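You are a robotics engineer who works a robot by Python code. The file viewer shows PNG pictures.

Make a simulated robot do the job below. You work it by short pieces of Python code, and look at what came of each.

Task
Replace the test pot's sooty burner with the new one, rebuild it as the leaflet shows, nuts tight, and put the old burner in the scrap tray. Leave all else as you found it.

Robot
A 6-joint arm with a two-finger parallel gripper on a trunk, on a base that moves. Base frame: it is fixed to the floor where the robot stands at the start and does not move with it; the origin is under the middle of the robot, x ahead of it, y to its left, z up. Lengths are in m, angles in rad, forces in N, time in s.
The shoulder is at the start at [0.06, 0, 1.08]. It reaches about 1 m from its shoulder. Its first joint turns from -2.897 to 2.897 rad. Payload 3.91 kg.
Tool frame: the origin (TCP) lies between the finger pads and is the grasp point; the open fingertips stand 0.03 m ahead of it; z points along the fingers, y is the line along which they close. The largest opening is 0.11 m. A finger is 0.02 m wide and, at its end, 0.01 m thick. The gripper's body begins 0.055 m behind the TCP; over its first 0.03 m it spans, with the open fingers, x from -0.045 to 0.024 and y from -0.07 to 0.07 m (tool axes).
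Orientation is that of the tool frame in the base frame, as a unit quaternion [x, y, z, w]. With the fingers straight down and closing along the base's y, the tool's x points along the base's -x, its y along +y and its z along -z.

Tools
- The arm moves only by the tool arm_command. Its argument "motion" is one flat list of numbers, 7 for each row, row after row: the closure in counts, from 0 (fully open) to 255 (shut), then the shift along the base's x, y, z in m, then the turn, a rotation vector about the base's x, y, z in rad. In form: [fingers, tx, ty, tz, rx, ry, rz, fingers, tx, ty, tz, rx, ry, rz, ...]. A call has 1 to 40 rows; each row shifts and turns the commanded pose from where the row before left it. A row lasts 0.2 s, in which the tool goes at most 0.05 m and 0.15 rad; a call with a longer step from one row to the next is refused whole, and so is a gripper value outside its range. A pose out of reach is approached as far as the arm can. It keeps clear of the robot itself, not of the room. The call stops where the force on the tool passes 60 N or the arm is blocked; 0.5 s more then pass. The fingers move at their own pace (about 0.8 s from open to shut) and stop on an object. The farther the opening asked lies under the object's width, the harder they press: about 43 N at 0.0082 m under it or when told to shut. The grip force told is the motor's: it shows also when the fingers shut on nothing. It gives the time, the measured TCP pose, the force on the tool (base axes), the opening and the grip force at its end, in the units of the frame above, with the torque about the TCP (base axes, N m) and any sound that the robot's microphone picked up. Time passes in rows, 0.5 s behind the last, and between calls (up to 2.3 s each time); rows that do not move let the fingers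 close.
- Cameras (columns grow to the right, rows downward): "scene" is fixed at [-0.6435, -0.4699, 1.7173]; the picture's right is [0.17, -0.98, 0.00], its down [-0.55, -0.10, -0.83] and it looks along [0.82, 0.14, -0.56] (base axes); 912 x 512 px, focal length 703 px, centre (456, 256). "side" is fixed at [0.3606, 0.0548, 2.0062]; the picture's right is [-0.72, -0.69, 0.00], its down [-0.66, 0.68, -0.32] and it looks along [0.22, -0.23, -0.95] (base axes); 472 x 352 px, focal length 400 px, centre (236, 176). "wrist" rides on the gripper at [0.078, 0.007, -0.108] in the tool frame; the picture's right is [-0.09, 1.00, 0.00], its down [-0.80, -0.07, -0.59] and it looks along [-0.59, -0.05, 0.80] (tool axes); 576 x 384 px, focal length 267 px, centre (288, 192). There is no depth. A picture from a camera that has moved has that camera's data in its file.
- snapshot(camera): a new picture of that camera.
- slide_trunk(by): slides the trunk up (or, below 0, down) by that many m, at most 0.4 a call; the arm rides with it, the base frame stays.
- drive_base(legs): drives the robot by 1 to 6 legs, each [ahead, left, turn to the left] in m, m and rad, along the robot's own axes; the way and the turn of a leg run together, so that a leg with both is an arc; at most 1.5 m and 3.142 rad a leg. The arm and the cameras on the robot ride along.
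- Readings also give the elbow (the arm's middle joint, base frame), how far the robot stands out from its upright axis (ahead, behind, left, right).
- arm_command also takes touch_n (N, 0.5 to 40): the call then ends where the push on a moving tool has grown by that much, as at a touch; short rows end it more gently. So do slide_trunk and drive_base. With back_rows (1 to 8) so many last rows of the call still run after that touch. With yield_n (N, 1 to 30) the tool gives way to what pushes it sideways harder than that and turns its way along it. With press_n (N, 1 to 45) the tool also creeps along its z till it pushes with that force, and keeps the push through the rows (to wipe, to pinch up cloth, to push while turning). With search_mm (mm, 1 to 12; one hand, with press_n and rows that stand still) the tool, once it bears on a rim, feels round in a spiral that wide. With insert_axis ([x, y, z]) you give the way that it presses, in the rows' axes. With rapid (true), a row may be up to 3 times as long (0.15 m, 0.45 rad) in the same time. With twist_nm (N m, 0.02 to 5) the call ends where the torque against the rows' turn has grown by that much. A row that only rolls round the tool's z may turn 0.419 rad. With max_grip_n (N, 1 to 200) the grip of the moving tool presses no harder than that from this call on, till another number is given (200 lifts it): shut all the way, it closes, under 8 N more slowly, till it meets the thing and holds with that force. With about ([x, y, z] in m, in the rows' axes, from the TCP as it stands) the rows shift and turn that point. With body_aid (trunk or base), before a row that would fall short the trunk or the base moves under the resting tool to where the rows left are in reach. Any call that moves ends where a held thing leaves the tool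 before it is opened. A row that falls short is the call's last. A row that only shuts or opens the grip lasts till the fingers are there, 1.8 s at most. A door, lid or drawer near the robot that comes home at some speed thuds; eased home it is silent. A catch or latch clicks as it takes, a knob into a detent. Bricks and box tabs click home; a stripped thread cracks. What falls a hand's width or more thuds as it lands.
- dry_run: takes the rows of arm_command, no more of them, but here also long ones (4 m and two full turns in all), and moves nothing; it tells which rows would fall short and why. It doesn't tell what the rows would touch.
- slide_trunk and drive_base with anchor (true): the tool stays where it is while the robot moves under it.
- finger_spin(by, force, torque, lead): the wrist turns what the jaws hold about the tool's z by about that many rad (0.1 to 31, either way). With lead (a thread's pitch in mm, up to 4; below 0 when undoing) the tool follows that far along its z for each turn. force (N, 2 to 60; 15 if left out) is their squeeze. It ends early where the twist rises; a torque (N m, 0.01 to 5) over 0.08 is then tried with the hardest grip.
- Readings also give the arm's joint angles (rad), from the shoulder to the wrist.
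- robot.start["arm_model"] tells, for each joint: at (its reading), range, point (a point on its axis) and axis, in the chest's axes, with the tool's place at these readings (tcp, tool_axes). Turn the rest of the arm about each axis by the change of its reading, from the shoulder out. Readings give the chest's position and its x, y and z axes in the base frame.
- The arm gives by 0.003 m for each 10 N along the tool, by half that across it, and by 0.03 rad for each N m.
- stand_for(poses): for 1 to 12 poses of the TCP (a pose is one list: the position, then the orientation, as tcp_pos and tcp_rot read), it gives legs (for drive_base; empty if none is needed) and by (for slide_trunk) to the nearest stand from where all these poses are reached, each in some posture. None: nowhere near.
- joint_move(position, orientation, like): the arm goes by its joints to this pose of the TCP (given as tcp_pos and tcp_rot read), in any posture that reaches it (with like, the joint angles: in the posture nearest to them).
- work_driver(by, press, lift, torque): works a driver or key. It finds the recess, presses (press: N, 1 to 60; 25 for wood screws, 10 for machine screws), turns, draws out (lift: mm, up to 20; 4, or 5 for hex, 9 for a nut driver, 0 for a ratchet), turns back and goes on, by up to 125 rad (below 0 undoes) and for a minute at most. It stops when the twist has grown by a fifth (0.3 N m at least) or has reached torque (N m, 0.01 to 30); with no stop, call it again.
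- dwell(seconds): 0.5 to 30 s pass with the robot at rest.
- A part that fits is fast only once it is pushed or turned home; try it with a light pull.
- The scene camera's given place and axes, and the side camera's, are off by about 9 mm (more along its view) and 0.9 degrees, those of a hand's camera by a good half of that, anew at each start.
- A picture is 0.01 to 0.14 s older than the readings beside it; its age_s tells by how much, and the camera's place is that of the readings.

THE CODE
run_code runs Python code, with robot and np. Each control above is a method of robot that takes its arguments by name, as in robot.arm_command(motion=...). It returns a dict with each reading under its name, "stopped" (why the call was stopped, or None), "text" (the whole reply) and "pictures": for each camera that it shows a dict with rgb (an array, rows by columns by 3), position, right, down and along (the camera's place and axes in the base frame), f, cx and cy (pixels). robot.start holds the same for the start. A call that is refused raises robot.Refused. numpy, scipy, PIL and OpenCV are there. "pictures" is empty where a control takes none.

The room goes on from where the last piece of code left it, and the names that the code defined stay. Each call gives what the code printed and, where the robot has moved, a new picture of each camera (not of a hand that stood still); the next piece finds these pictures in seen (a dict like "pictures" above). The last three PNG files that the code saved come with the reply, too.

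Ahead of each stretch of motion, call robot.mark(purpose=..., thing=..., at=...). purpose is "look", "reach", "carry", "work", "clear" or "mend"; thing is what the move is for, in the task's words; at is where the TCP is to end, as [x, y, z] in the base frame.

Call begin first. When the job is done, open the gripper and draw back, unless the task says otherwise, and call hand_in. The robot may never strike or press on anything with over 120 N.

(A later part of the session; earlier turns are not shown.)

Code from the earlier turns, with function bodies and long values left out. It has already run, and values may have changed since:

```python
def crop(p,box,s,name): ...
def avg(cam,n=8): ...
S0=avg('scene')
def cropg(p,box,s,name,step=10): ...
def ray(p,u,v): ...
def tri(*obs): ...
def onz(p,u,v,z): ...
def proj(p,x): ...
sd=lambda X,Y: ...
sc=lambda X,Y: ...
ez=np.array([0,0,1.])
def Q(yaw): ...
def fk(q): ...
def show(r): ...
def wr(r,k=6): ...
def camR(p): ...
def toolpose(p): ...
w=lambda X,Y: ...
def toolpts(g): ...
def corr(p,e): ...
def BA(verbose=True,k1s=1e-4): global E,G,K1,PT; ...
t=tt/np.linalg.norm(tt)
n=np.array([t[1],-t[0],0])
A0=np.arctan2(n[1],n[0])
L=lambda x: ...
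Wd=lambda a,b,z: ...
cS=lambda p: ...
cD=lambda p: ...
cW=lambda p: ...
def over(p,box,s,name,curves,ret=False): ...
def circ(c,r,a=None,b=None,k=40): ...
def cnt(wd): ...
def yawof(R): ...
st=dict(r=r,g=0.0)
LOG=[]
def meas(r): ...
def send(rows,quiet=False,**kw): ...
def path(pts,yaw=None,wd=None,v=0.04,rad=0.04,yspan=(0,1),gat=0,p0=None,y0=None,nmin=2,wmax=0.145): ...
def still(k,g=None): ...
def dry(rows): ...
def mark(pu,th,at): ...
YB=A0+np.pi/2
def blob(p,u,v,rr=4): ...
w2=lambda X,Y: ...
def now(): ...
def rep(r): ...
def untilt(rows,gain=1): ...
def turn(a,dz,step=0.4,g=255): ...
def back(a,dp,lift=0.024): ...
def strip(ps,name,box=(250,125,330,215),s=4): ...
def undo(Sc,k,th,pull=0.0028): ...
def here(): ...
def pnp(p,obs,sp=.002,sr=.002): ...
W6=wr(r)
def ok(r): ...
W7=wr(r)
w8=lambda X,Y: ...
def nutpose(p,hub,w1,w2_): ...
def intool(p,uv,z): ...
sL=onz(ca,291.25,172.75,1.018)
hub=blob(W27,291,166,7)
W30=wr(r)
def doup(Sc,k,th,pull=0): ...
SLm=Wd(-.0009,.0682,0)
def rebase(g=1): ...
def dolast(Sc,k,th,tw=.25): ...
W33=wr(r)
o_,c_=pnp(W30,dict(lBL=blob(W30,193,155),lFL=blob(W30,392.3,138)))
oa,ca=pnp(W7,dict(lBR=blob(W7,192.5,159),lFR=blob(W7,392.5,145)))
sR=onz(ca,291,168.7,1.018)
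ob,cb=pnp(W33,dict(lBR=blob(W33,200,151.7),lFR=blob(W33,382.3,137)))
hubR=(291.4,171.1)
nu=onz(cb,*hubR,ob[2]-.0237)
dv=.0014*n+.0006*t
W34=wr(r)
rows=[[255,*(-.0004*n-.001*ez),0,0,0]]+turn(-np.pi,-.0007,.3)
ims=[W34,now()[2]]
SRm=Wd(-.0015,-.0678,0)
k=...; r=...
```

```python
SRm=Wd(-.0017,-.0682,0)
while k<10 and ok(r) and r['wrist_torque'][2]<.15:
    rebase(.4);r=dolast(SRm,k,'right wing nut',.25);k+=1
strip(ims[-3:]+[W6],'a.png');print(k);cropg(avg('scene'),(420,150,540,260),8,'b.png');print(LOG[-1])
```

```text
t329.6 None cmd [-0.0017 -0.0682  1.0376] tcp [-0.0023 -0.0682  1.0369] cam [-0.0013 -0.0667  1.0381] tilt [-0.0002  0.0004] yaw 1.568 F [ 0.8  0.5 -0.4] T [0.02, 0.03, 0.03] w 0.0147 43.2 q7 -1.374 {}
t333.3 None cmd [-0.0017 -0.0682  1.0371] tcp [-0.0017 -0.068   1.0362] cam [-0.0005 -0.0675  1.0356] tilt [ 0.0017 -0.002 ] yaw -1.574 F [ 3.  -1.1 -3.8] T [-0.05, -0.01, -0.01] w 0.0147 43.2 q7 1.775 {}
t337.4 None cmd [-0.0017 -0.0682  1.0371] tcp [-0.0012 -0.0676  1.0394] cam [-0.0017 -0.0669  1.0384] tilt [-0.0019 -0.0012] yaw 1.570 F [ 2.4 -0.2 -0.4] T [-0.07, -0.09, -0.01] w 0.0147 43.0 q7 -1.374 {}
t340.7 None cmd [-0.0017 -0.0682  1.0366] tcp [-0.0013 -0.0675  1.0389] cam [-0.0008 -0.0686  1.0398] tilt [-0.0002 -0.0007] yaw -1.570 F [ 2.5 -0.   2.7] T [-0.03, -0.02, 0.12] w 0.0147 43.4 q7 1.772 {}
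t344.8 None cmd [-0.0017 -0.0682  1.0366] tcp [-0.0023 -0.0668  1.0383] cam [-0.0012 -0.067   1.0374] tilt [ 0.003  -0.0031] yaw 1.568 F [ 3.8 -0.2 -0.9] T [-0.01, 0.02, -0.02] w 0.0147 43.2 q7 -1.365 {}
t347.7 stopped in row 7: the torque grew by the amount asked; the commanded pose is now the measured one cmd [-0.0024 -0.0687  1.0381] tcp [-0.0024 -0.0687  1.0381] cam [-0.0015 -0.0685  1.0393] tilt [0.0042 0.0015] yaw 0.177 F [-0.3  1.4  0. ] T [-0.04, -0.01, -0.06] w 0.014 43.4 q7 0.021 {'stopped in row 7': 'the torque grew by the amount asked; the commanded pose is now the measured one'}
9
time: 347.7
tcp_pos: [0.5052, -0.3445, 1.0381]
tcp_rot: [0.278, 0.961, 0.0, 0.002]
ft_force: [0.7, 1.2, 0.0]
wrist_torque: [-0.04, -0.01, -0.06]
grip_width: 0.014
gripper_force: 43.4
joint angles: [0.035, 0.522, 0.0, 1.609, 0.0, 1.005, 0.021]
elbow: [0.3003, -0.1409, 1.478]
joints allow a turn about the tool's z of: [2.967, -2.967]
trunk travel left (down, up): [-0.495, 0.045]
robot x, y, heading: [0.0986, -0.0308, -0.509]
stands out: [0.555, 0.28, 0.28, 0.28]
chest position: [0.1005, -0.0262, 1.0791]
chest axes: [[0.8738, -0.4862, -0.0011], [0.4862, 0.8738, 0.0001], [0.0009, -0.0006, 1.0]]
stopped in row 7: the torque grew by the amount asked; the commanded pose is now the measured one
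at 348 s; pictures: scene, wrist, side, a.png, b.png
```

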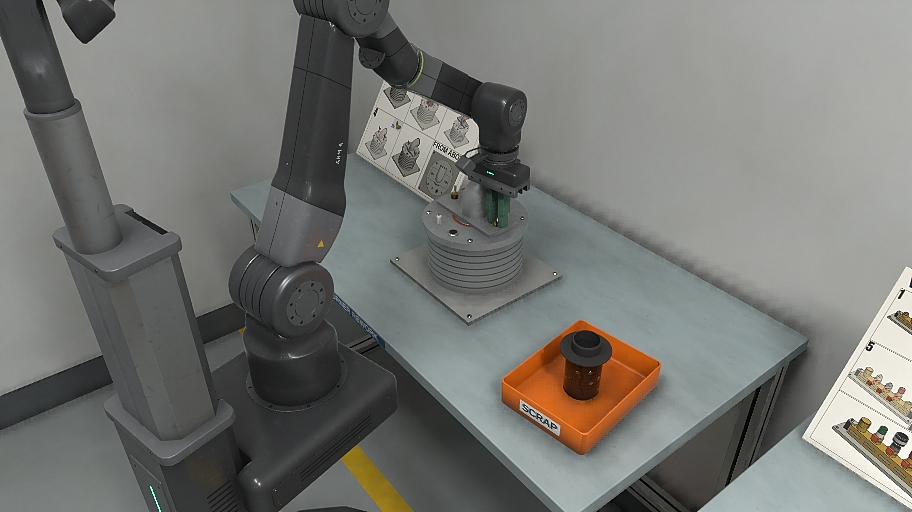

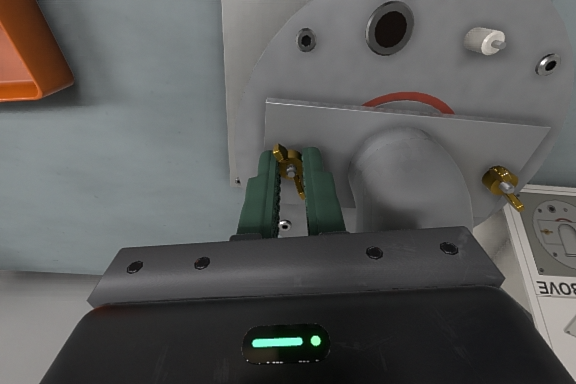

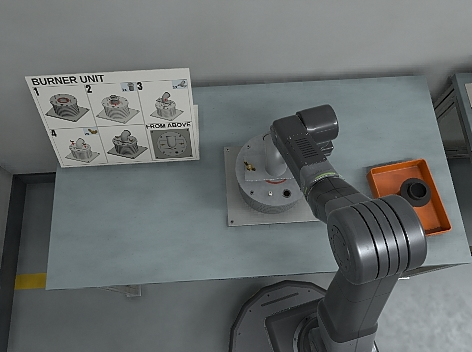

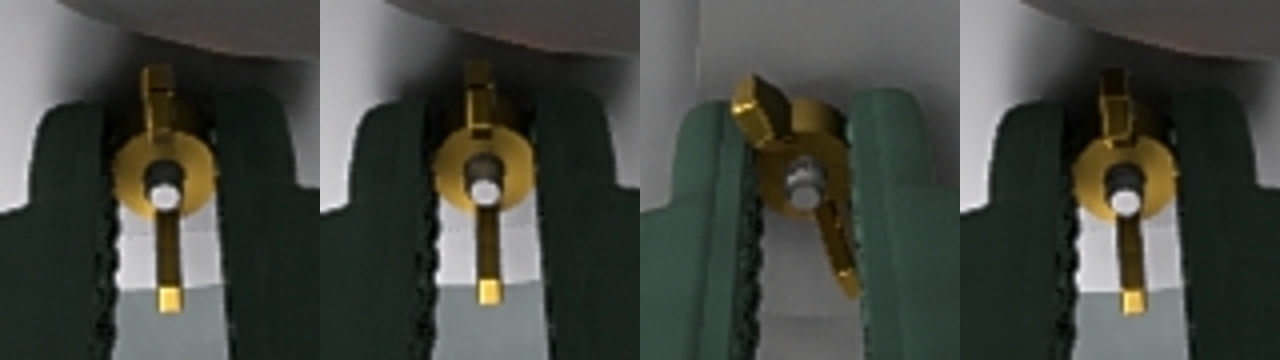

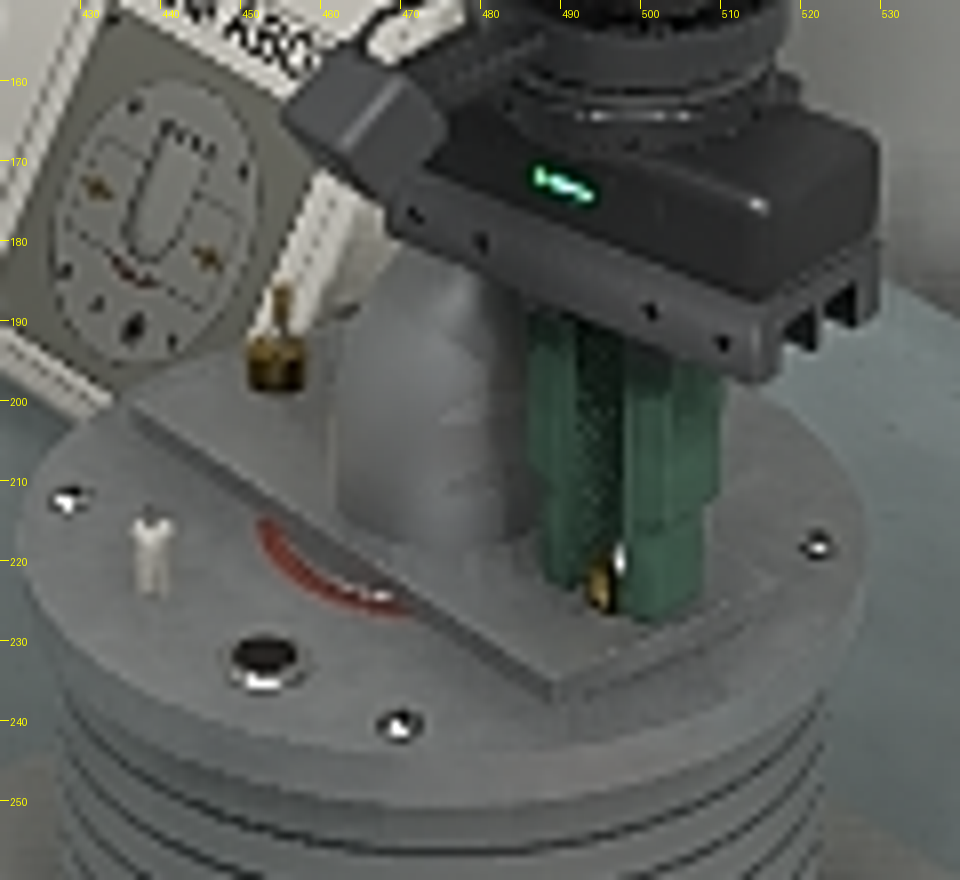

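```python
st['yaw']=A0+.177;Wa=wr(r)
r=send([[255,0,0,0,0,0,-.035]]*16,twist_nm=.7)
Wb=wr(r);strip([Wa,Wb],'a.png',s=7)
```

```text
t351.1 None cmd [-0.0024 -0.0687  1.0381] tcp [-0.0023 -0.0682  1.0381] cam [-0.0021 -0.0672  1.039 ] tilt [ 0.0005 -0.0028] yaw -0.365 F [-2.2  0.5  0.2] T [0.2, 0.01, 0.38] w 0.0138 42.7 q7 0.569 {}
at 351 s; pictures: scene, wrist, side, a.png
```

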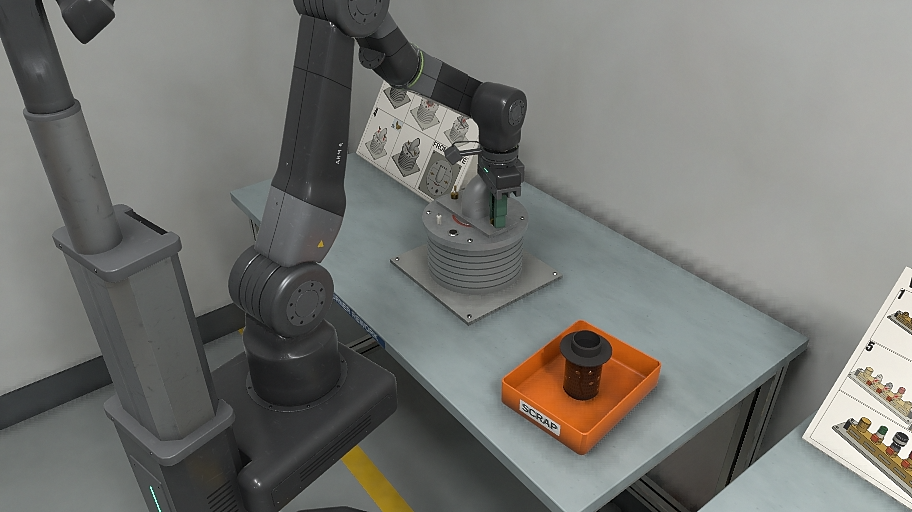

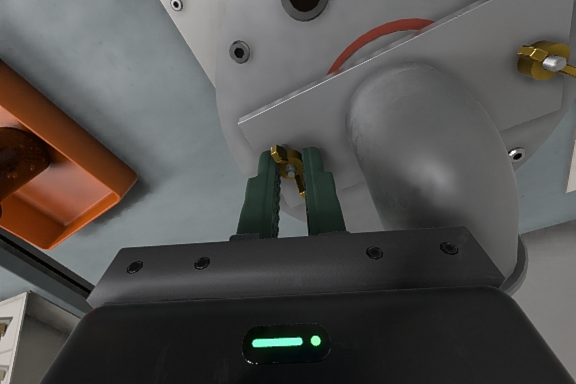

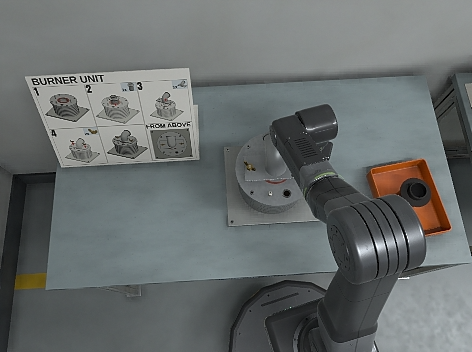

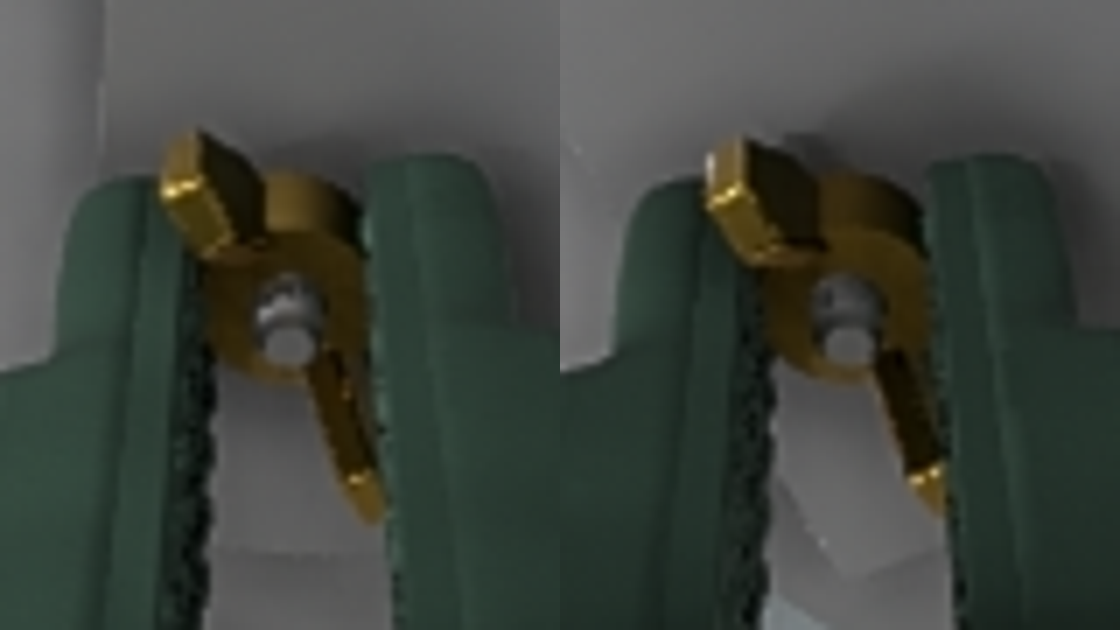

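```python
r=send([[255,0,0,0,0,0,-.05]]*11+still(2),twist_nm=.3)
Wc=wr(r);strip([Wb,Wc],'a.png',s=7);print(r['text'])
```

```text
t354.5 None cmd [-0.0024 -0.0687  1.0381] tcp [-0.0025 -0.068   1.0381] cam [-0.0017 -0.068   1.0385] tilt [-0.0012  0.0025] yaw -0.917 F [-3.3  2.8  0.9] T [0.1, -0.06, 0.37] w 0.0139 43.2 q7 1.115 {'mean force': [-0.24, 2.39, -0.17]}
time: 354.5
tcp_pos: [0.5056, -0.344, 1.0381]
tcp_rot: [0.737, 0.676, 0.002, 0.001]
ft_force: [-0.6, 4.3, 0.9]
mean force: [-0.24, 2.39, -0.17]
wrist_torque: [0.1, -0.06, 0.37]
grip_width: 0.0139
gripper_force: 43.2
joint angles: [0.035, 0.524, 0.0, 1.604, 0.002, 1.012, 1.115]
elbow: [0.2998, -0.1432, 1.4769]
joints allow a turn about the tool's z of: [1.745, -4.014]
trunk travel left (down, up): [-0.495, 0.045]
robot x, y, heading: [0.0986, -0.0308, -0.509]
stands out: [0.57, 0.28, 0.28, 0.28]
chest position: [0.1004, -0.0259, 1.0792]
chest axes: [[0.8739, -0.4862, -0.0009], [0.4862, 0.8739, -0.0001], [0.0009, -0.0003, 1.0]]
at 355 s; pictures: scene, wrist, side, a.png
```

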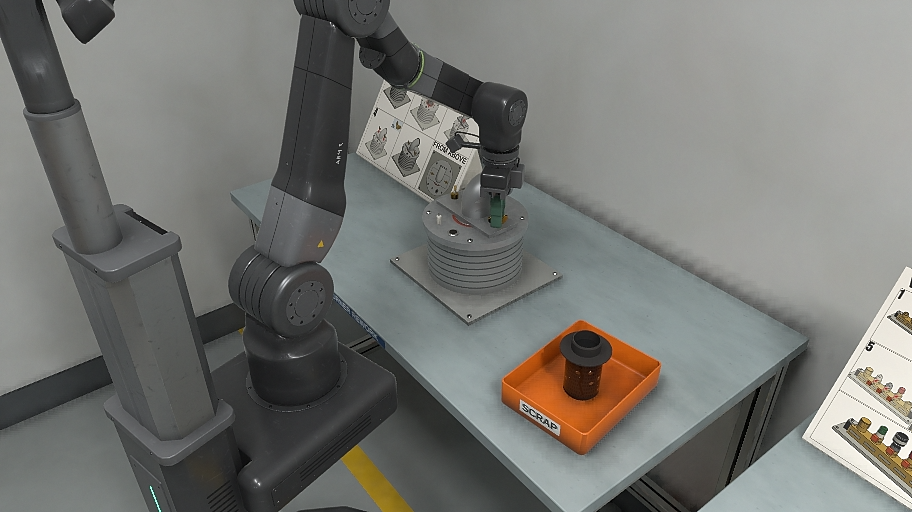

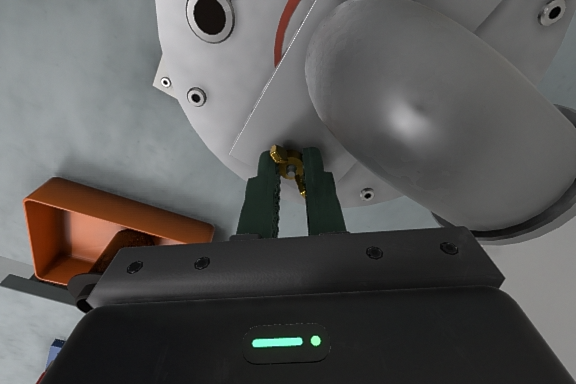

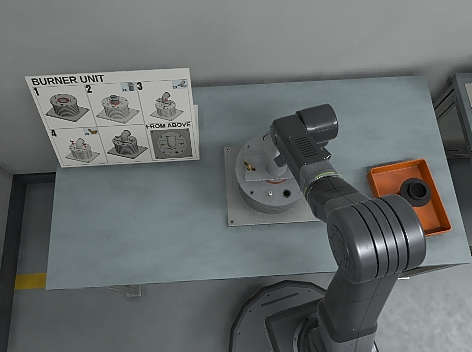

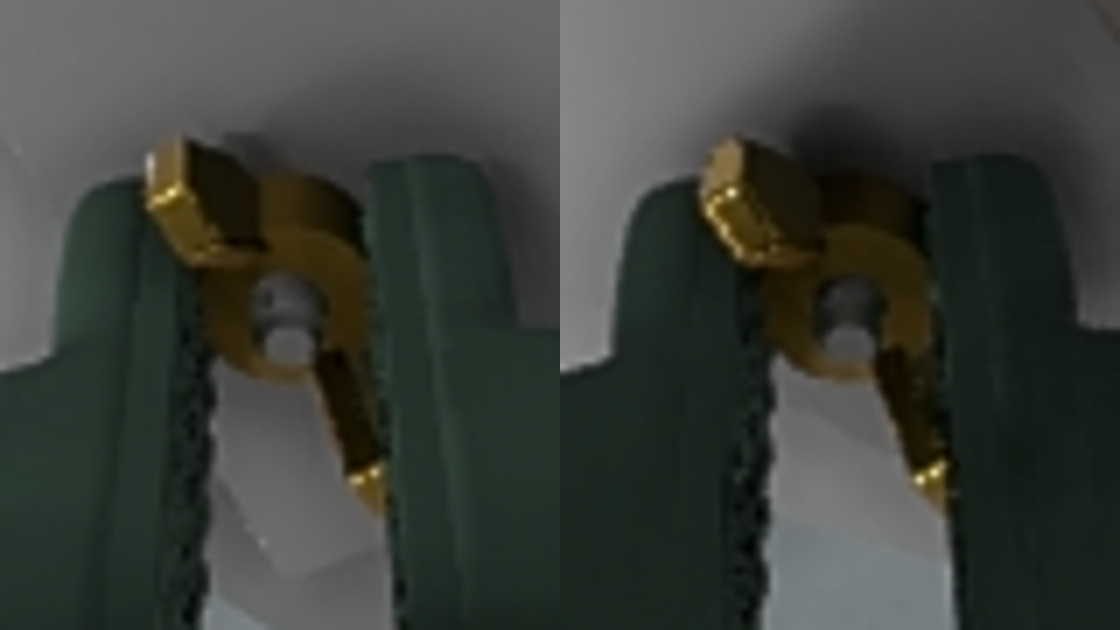

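```python
r=send([[255,0,0,0,0,0,-.07]]*19+still(2),twist_nm=.32)
Wd_=wr(r);strip([Wc,Wd_],'a.png',s=7);print(r['text']);cropg(avg('scene'),(420,150,540,260),8,'b.png')
```

```text
t358.2 stopped in row 7: the torque grew by the amount asked; the commanded pose is now the measured one cmd [-0.0023 -0.068   1.0381] tcp [-0.0023 -0.068   1.0381] cam [-0.0022 -0.0675  1.0385] tilt [ 0.0022 -0.0006] yaw -1.345 F [ 1.  -0.4  0.6] T [-0.15, -0.04, 0.22] w 0.0139 42.8 q7 1.55 {'stopped in row 7': 'the torque grew by the amount asked; the commanded pose is now the measured one'}
time: 358.2
tcp_pos: [0.5057, -0.3441, 1.0381]
tcp_rot: [0.864, 0.504, -0.001, 0.002]
ft_force: [0.5, -1.0, 0.6]
wrist_torque: [-0.15, -0.04, 0.22]
grip_width: 0.0139
gripper_force: 42.8
joint angles: [0.031, 0.524, 0.0, 1.607, -0.003, 1.009, 1.55]
elbow: [0.3013, -0.1422, 1.4773]
joints allow a turn about the tool's z of: [1.396, -4.538]
trunk travel left (down, up): [-0.495, 0.045]
robot x, y, heading: [0.0986, -0.0308, -0.509]
stands out: [0.566, 0.28, 0.28, 0.28]
chest position: [0.1005, -0.0263, 1.0791]
chest axes: [[0.8738, -0.4862, -0.0012], [0.4862, 0.8738, 0.0002], [0.001, -0.0008, 1.0]]
stopped in row 7: the torque grew by the amount asked; the commanded pose is now the measured one
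at 358 s; pictures: scene, wrist, side, a.png, b.png
```

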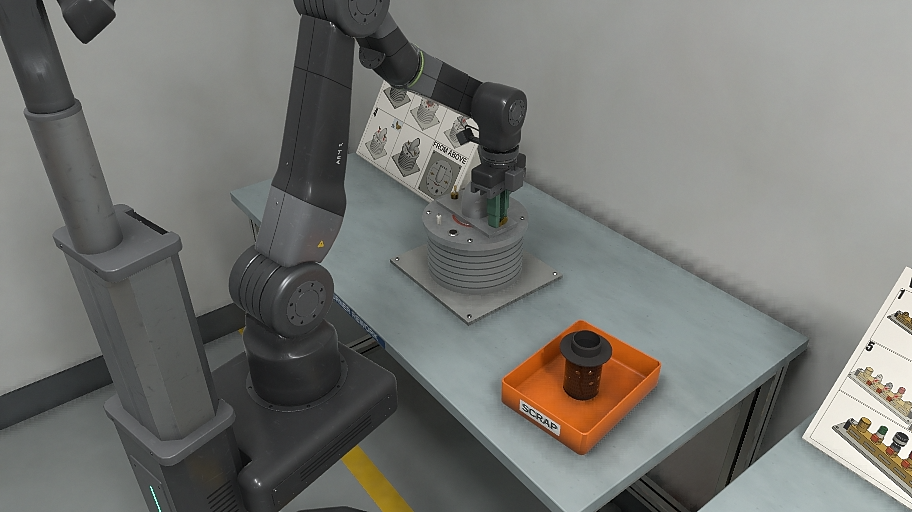

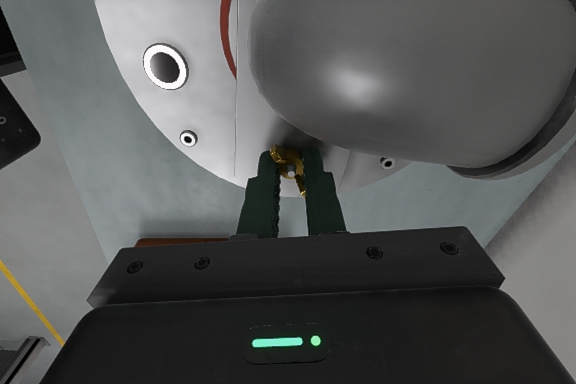

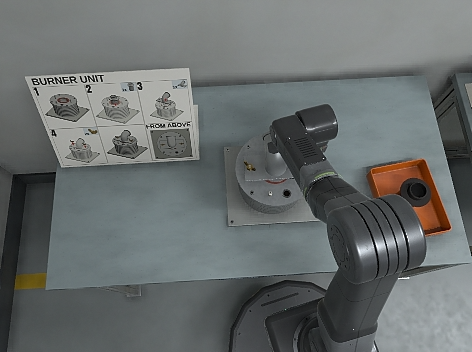

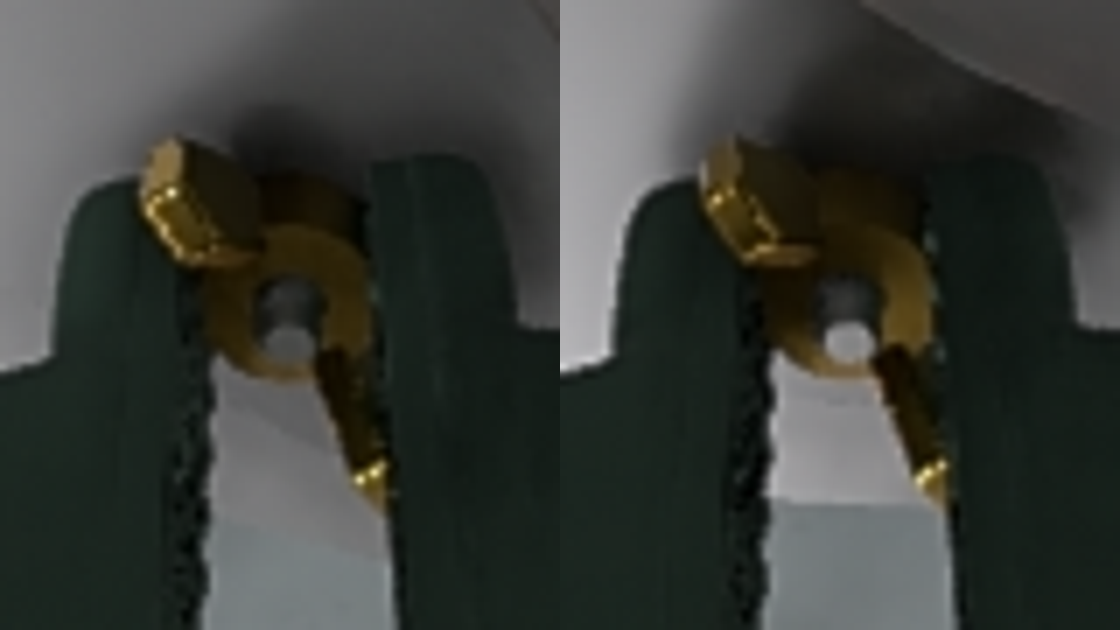

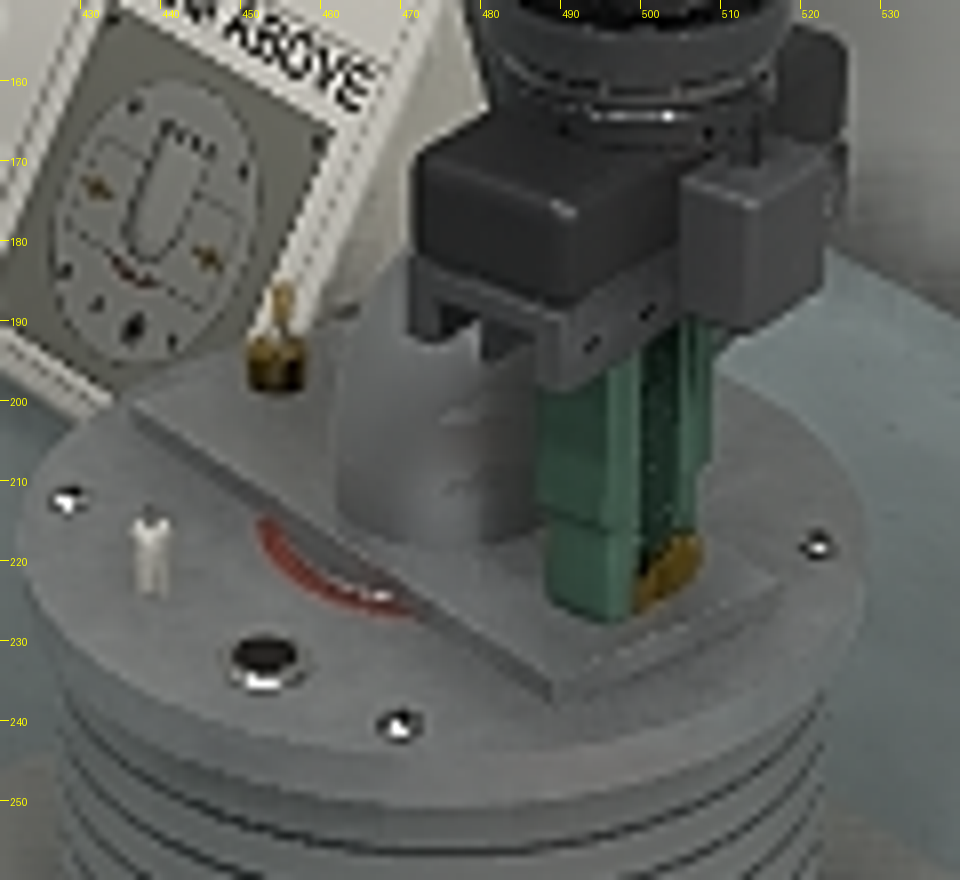

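```python
st['yaw']=A0-1.345
mark('clear','right wing nut',SRm+1.08*ez)
r=send(still(1,cnt(.028)));rebase()
mark('reach','left wing nut',SLm+1.0365*ez)
r=send(untilt(path([SRm+1.145*ez,SLm+1.145*ez,SLm+1.06*ez],A0-2.321+np.pi,rad=0.04,yspan=(.08,.97)),.4))
W35=wr(r);cropg(W35,(200,80,380,240),6,'a.png');cropg(avg('scene'),(420,150,540,260),8,'b.png')
```

```text
t359.4 None cmd [-0.0023 -0.068   1.0381] tcp [-0.0024 -0.0677  1.0365] cam [ 0.0002 -0.0684  1.036 ] tilt [ 0.0023 -0.0011] yaw -1.357 F [-0.6 -0.2  0.5] T [0.0, 0.02, -0.01] w 0.028 0.0 q7 1.559 {'mean force': [0.27, -0.3, -0.09]}
t363.7 None cmd [-0.0009  0.0682  1.06  ] tcp [-0.0016  0.0698  1.0598] cam [-0.0004  0.0683  1.0617] tilt [-0.0036 -0.0004] yaw 0.808 F [ 0.5 -0.1  0.3] T [-0.04, -0.01, 0.01] w 0.028 0.0 q7 -0.335 {}
at 364 s; pictures: scene, wrist, side, a.png, b.png
```

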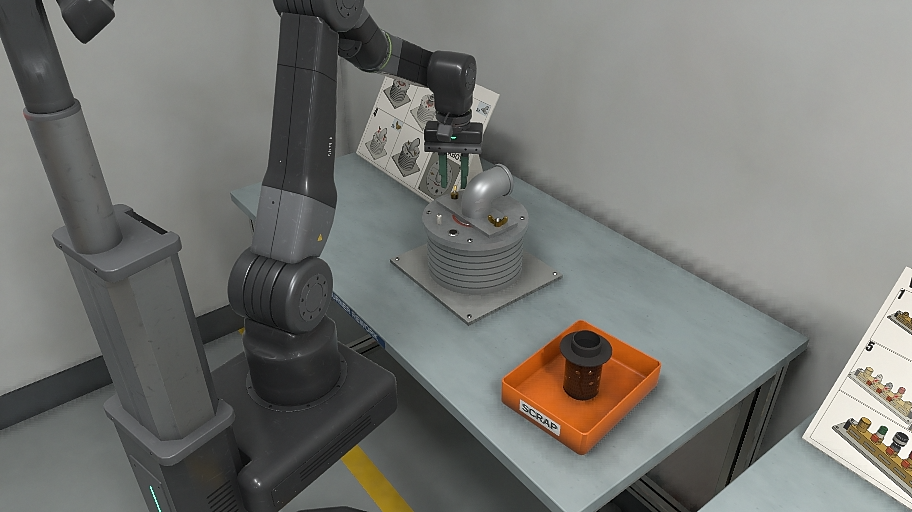

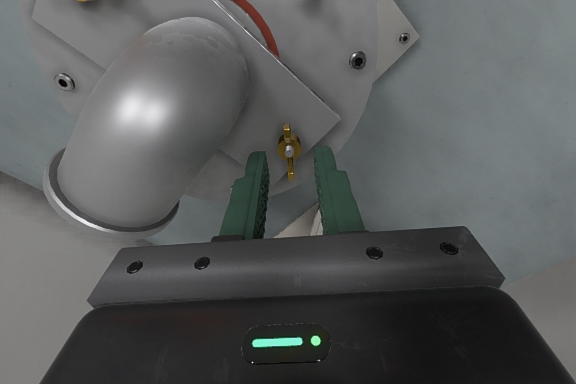

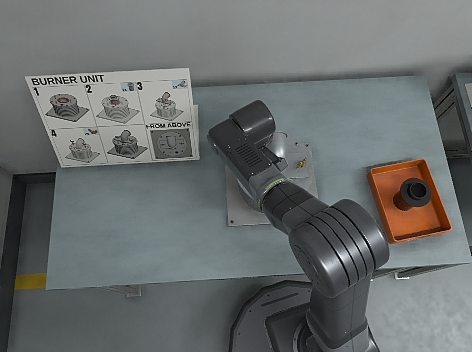

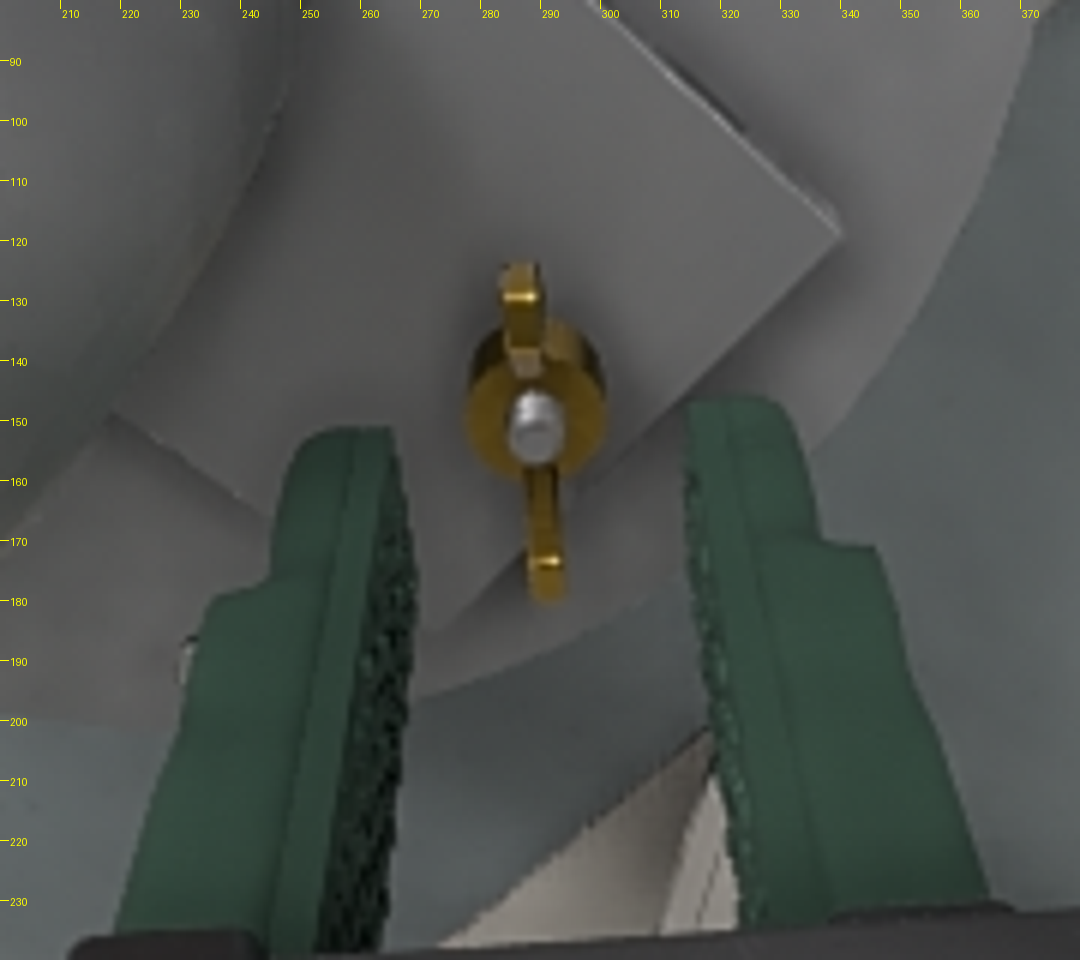

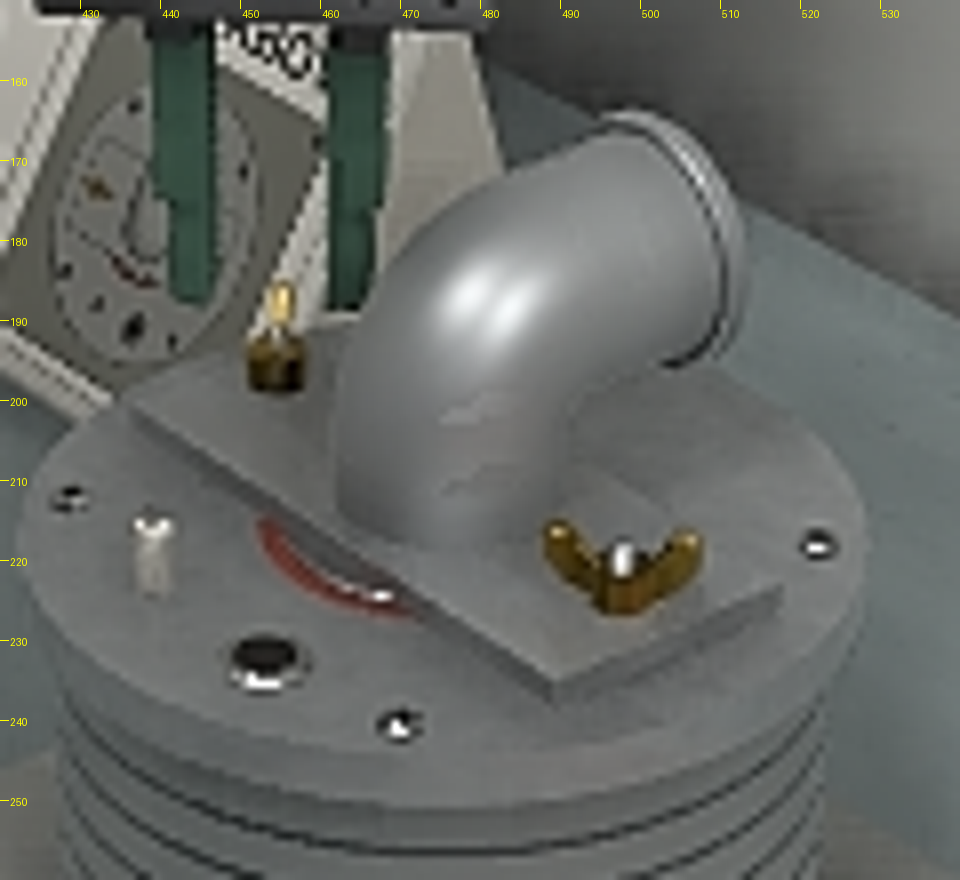

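```python
o,R=toolpose(W35);x=onz(cW(W35),*w2(537,443),1.0185)+.0012*R[:,0];dv=(x-o)*[1,1,0];print(dv@n,dv@t)
st['p']=here();tg=((st['p']+dv)*[1,1,0]+SLm)/2
r=send(path([tg+1.037*ez],v=.01)+still(1,255));We=wr(r)
mark('work','left wing nut',tg+1.037*ez)
if ok(r): r=send([[255,0,0,0,0,0,-.08]]*30,twist_nm=.68)
Wf=wr(r);strip([We,Wf],'a.png',s=7);print(r['text']);cropg(avg('scene'),(420,150,540,260),8,'b.png')
```

```text
0.0001577793163655178 -0.0010252310386571616
t365.4 None cmd [-0.0009  0.0681  1.037 ] tcp [-0.0013  0.0675  1.0366] cam [-0.0005  0.0677  1.0375] tilt [-0.0045  0.0013] yaw 0.808 F [ 1.8 -1.2  0.7] T [0.01, 0.02, -0.01] w 0.0147 43.0 q7 -0.335 {}
t370.4 stopped in row 19: the torque grew by the amount asked; the commanded pose is now the measured one cmd [-0.0011  0.0672  1.0366] tcp [-0.0011  0.0672  1.0366] cam [-0.0013  0.0671  1.0365] tilt [-0.002   0.0044] yaw -0.579 F [-0.7  0.7 -0.1] T [0.01, 0.02, -0.02] w 0.0139 42.8 q7 1.051 {'stopped in row 19': 'the torque grew by the amount asked; the commanded pose is now the measured one'}
time: 370.4
tcp_pos: [0.5978, -0.2451, 1.0366]
tcp_rot: [0.613, 0.79, 0.003, -0.001]
ft_force: [0.0, 1.0, -0.1]
wrist_torque: [0.01, 0.02, -0.02]
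grip_width: 0.0139
gripper_force: 42.8
joint angles: [-0.241, 0.576, 0.0, 1.522, 0.005, 1.04, 1.051]
elbow: [0.3389, -0.1035, 1.4683]
joints allow a turn about the tool's z of: [1.92, -4.014]
trunk travel left (down, up): [-0.495, 0.045]
robot x, y, heading: [0.0986, -0.0308, -0.509]
stands out: [0.599, 0.28, 0.28, 0.28]
chest position: [0.1016, -0.0258, 1.0795]
chest axes: [[0.8738, -0.4863, -0.0011], [0.4863, 0.8738, -0.0004], [0.0011, -0.0001, 1.0]]
stopped in row 19: the torque grew by the amount asked; the commanded pose is now the measured one
at 370 s; pictures: scene, wrist, side, a.png, b.png
```

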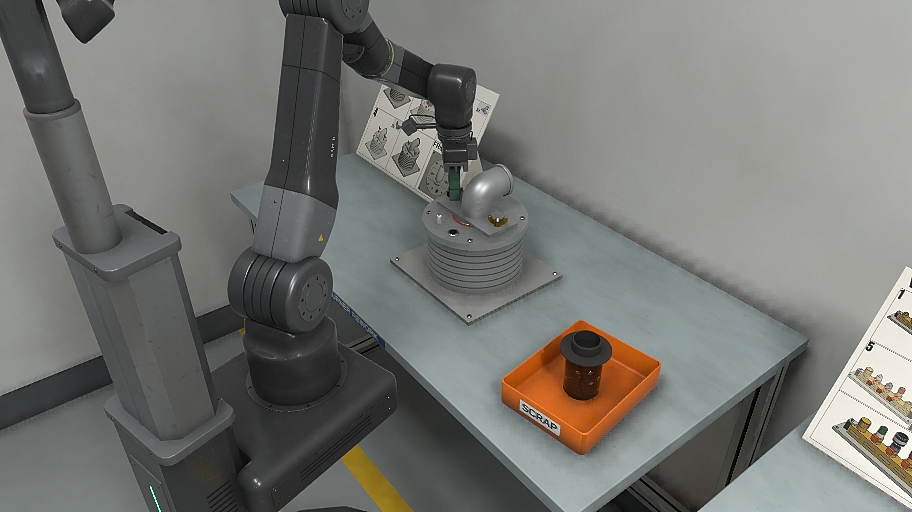

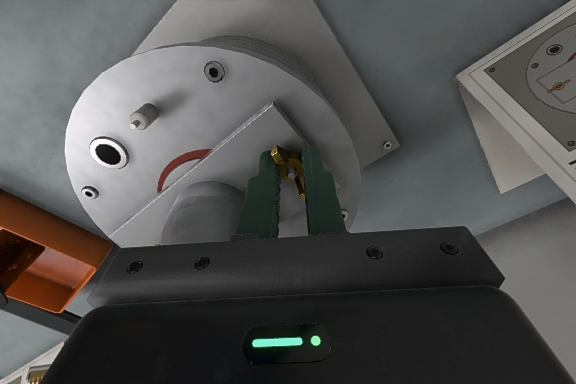

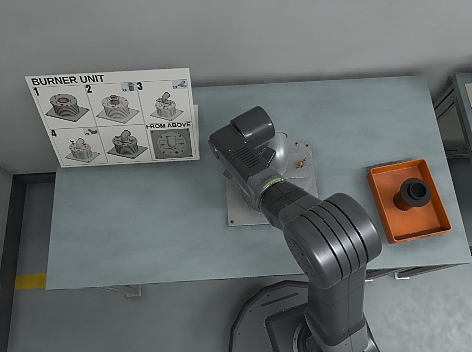

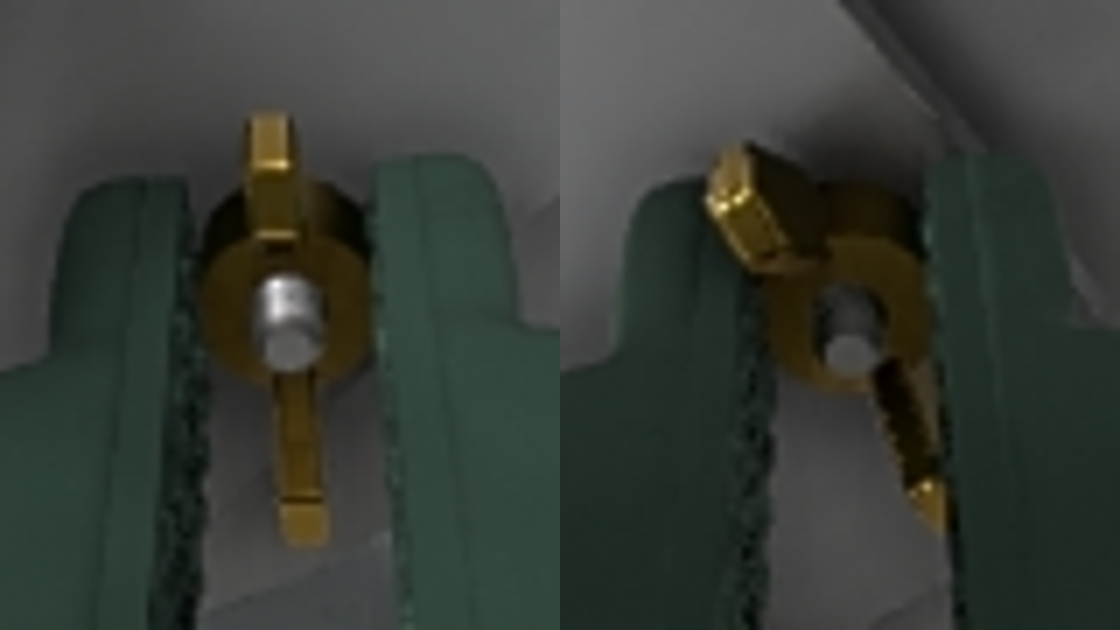

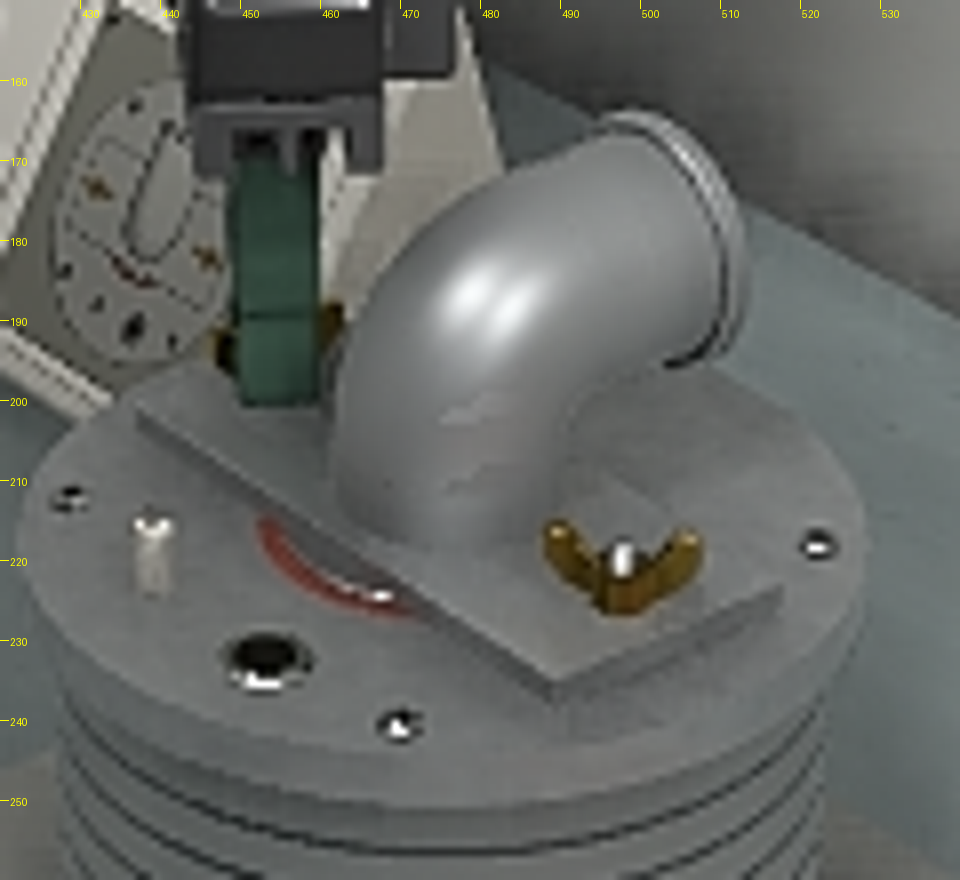

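```python
st['yaw']=A0-.579
end=Wd(-.17,.17,1.2)
mark('clear','left wing nut',end)
r=send(still(1,cnt(.028)),quiet=True)
r=send(path([SLm+1.18*ez,end],wd=.11,gat=.3,rad=.06))
Sf=avg('scene');Df=avg('side')
strip([S0,Sf],'a.png',(345,40,680,470),2);strip([S0,Sf],'b.png',(410,150,540,260),5)
print([l for x in LOG for l in x.split('\n') if 'sound' in l.lower() or 'heard' in l.lower() or 'crack' in l.lower() or 'thud' in l.lower()])
```

```text
t374.7 None cmd [-0.17  0.17  1.2 ] tcp [-0.1712  0.1727  1.1983] cam [-0.1712  0.1725  1.1997] tilt [0.0027 0.0013] yaw -0.579 F [ 0.3  0.3 -0.8] T [0.03, 0.0, 0.01] w 0.1098 0.1 q7 1.494 {}
[]
at 375 s; pictures: scene, wrist, side, a.png, b.png
```

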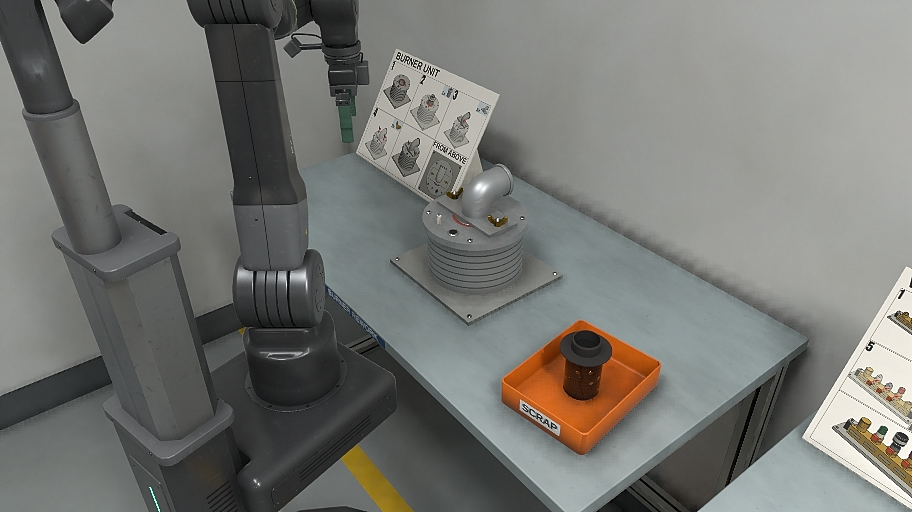

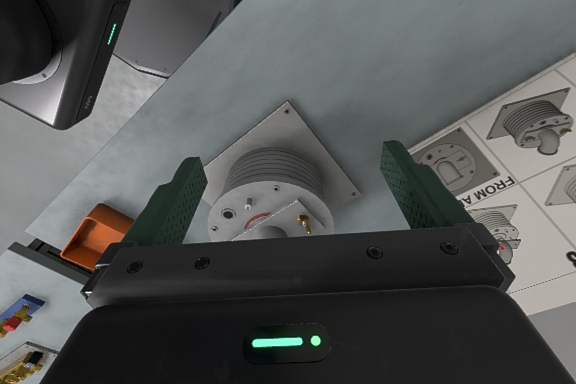

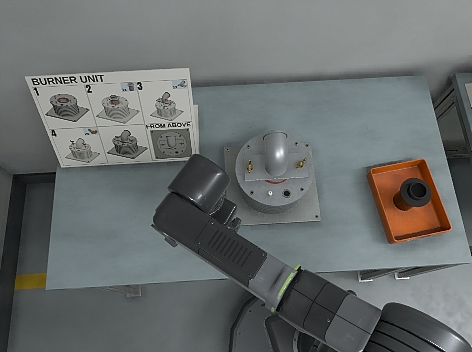

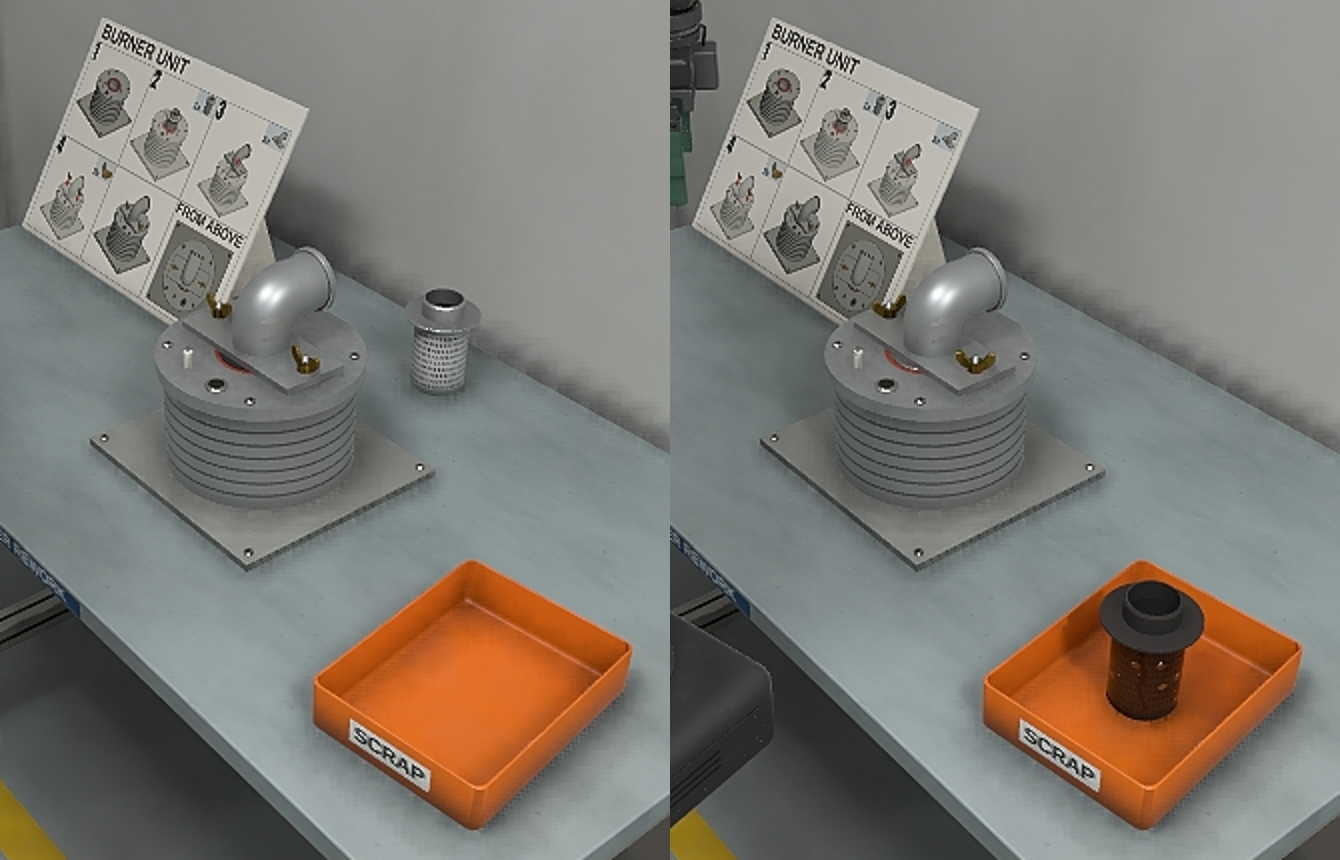

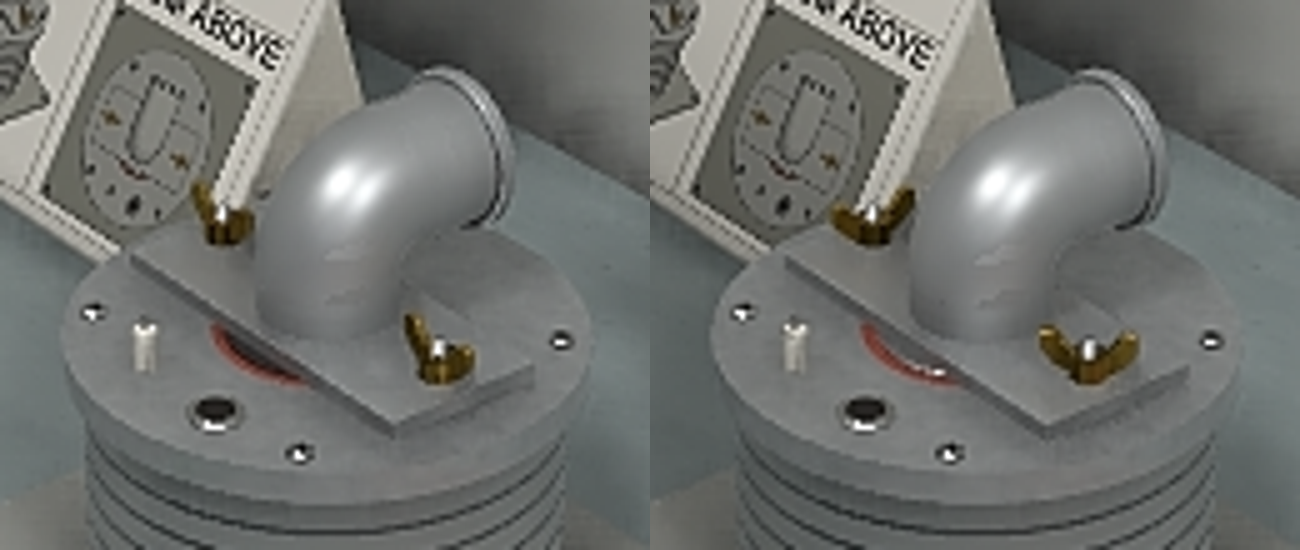

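Request:
hand_in()

```text
Handed in.
```

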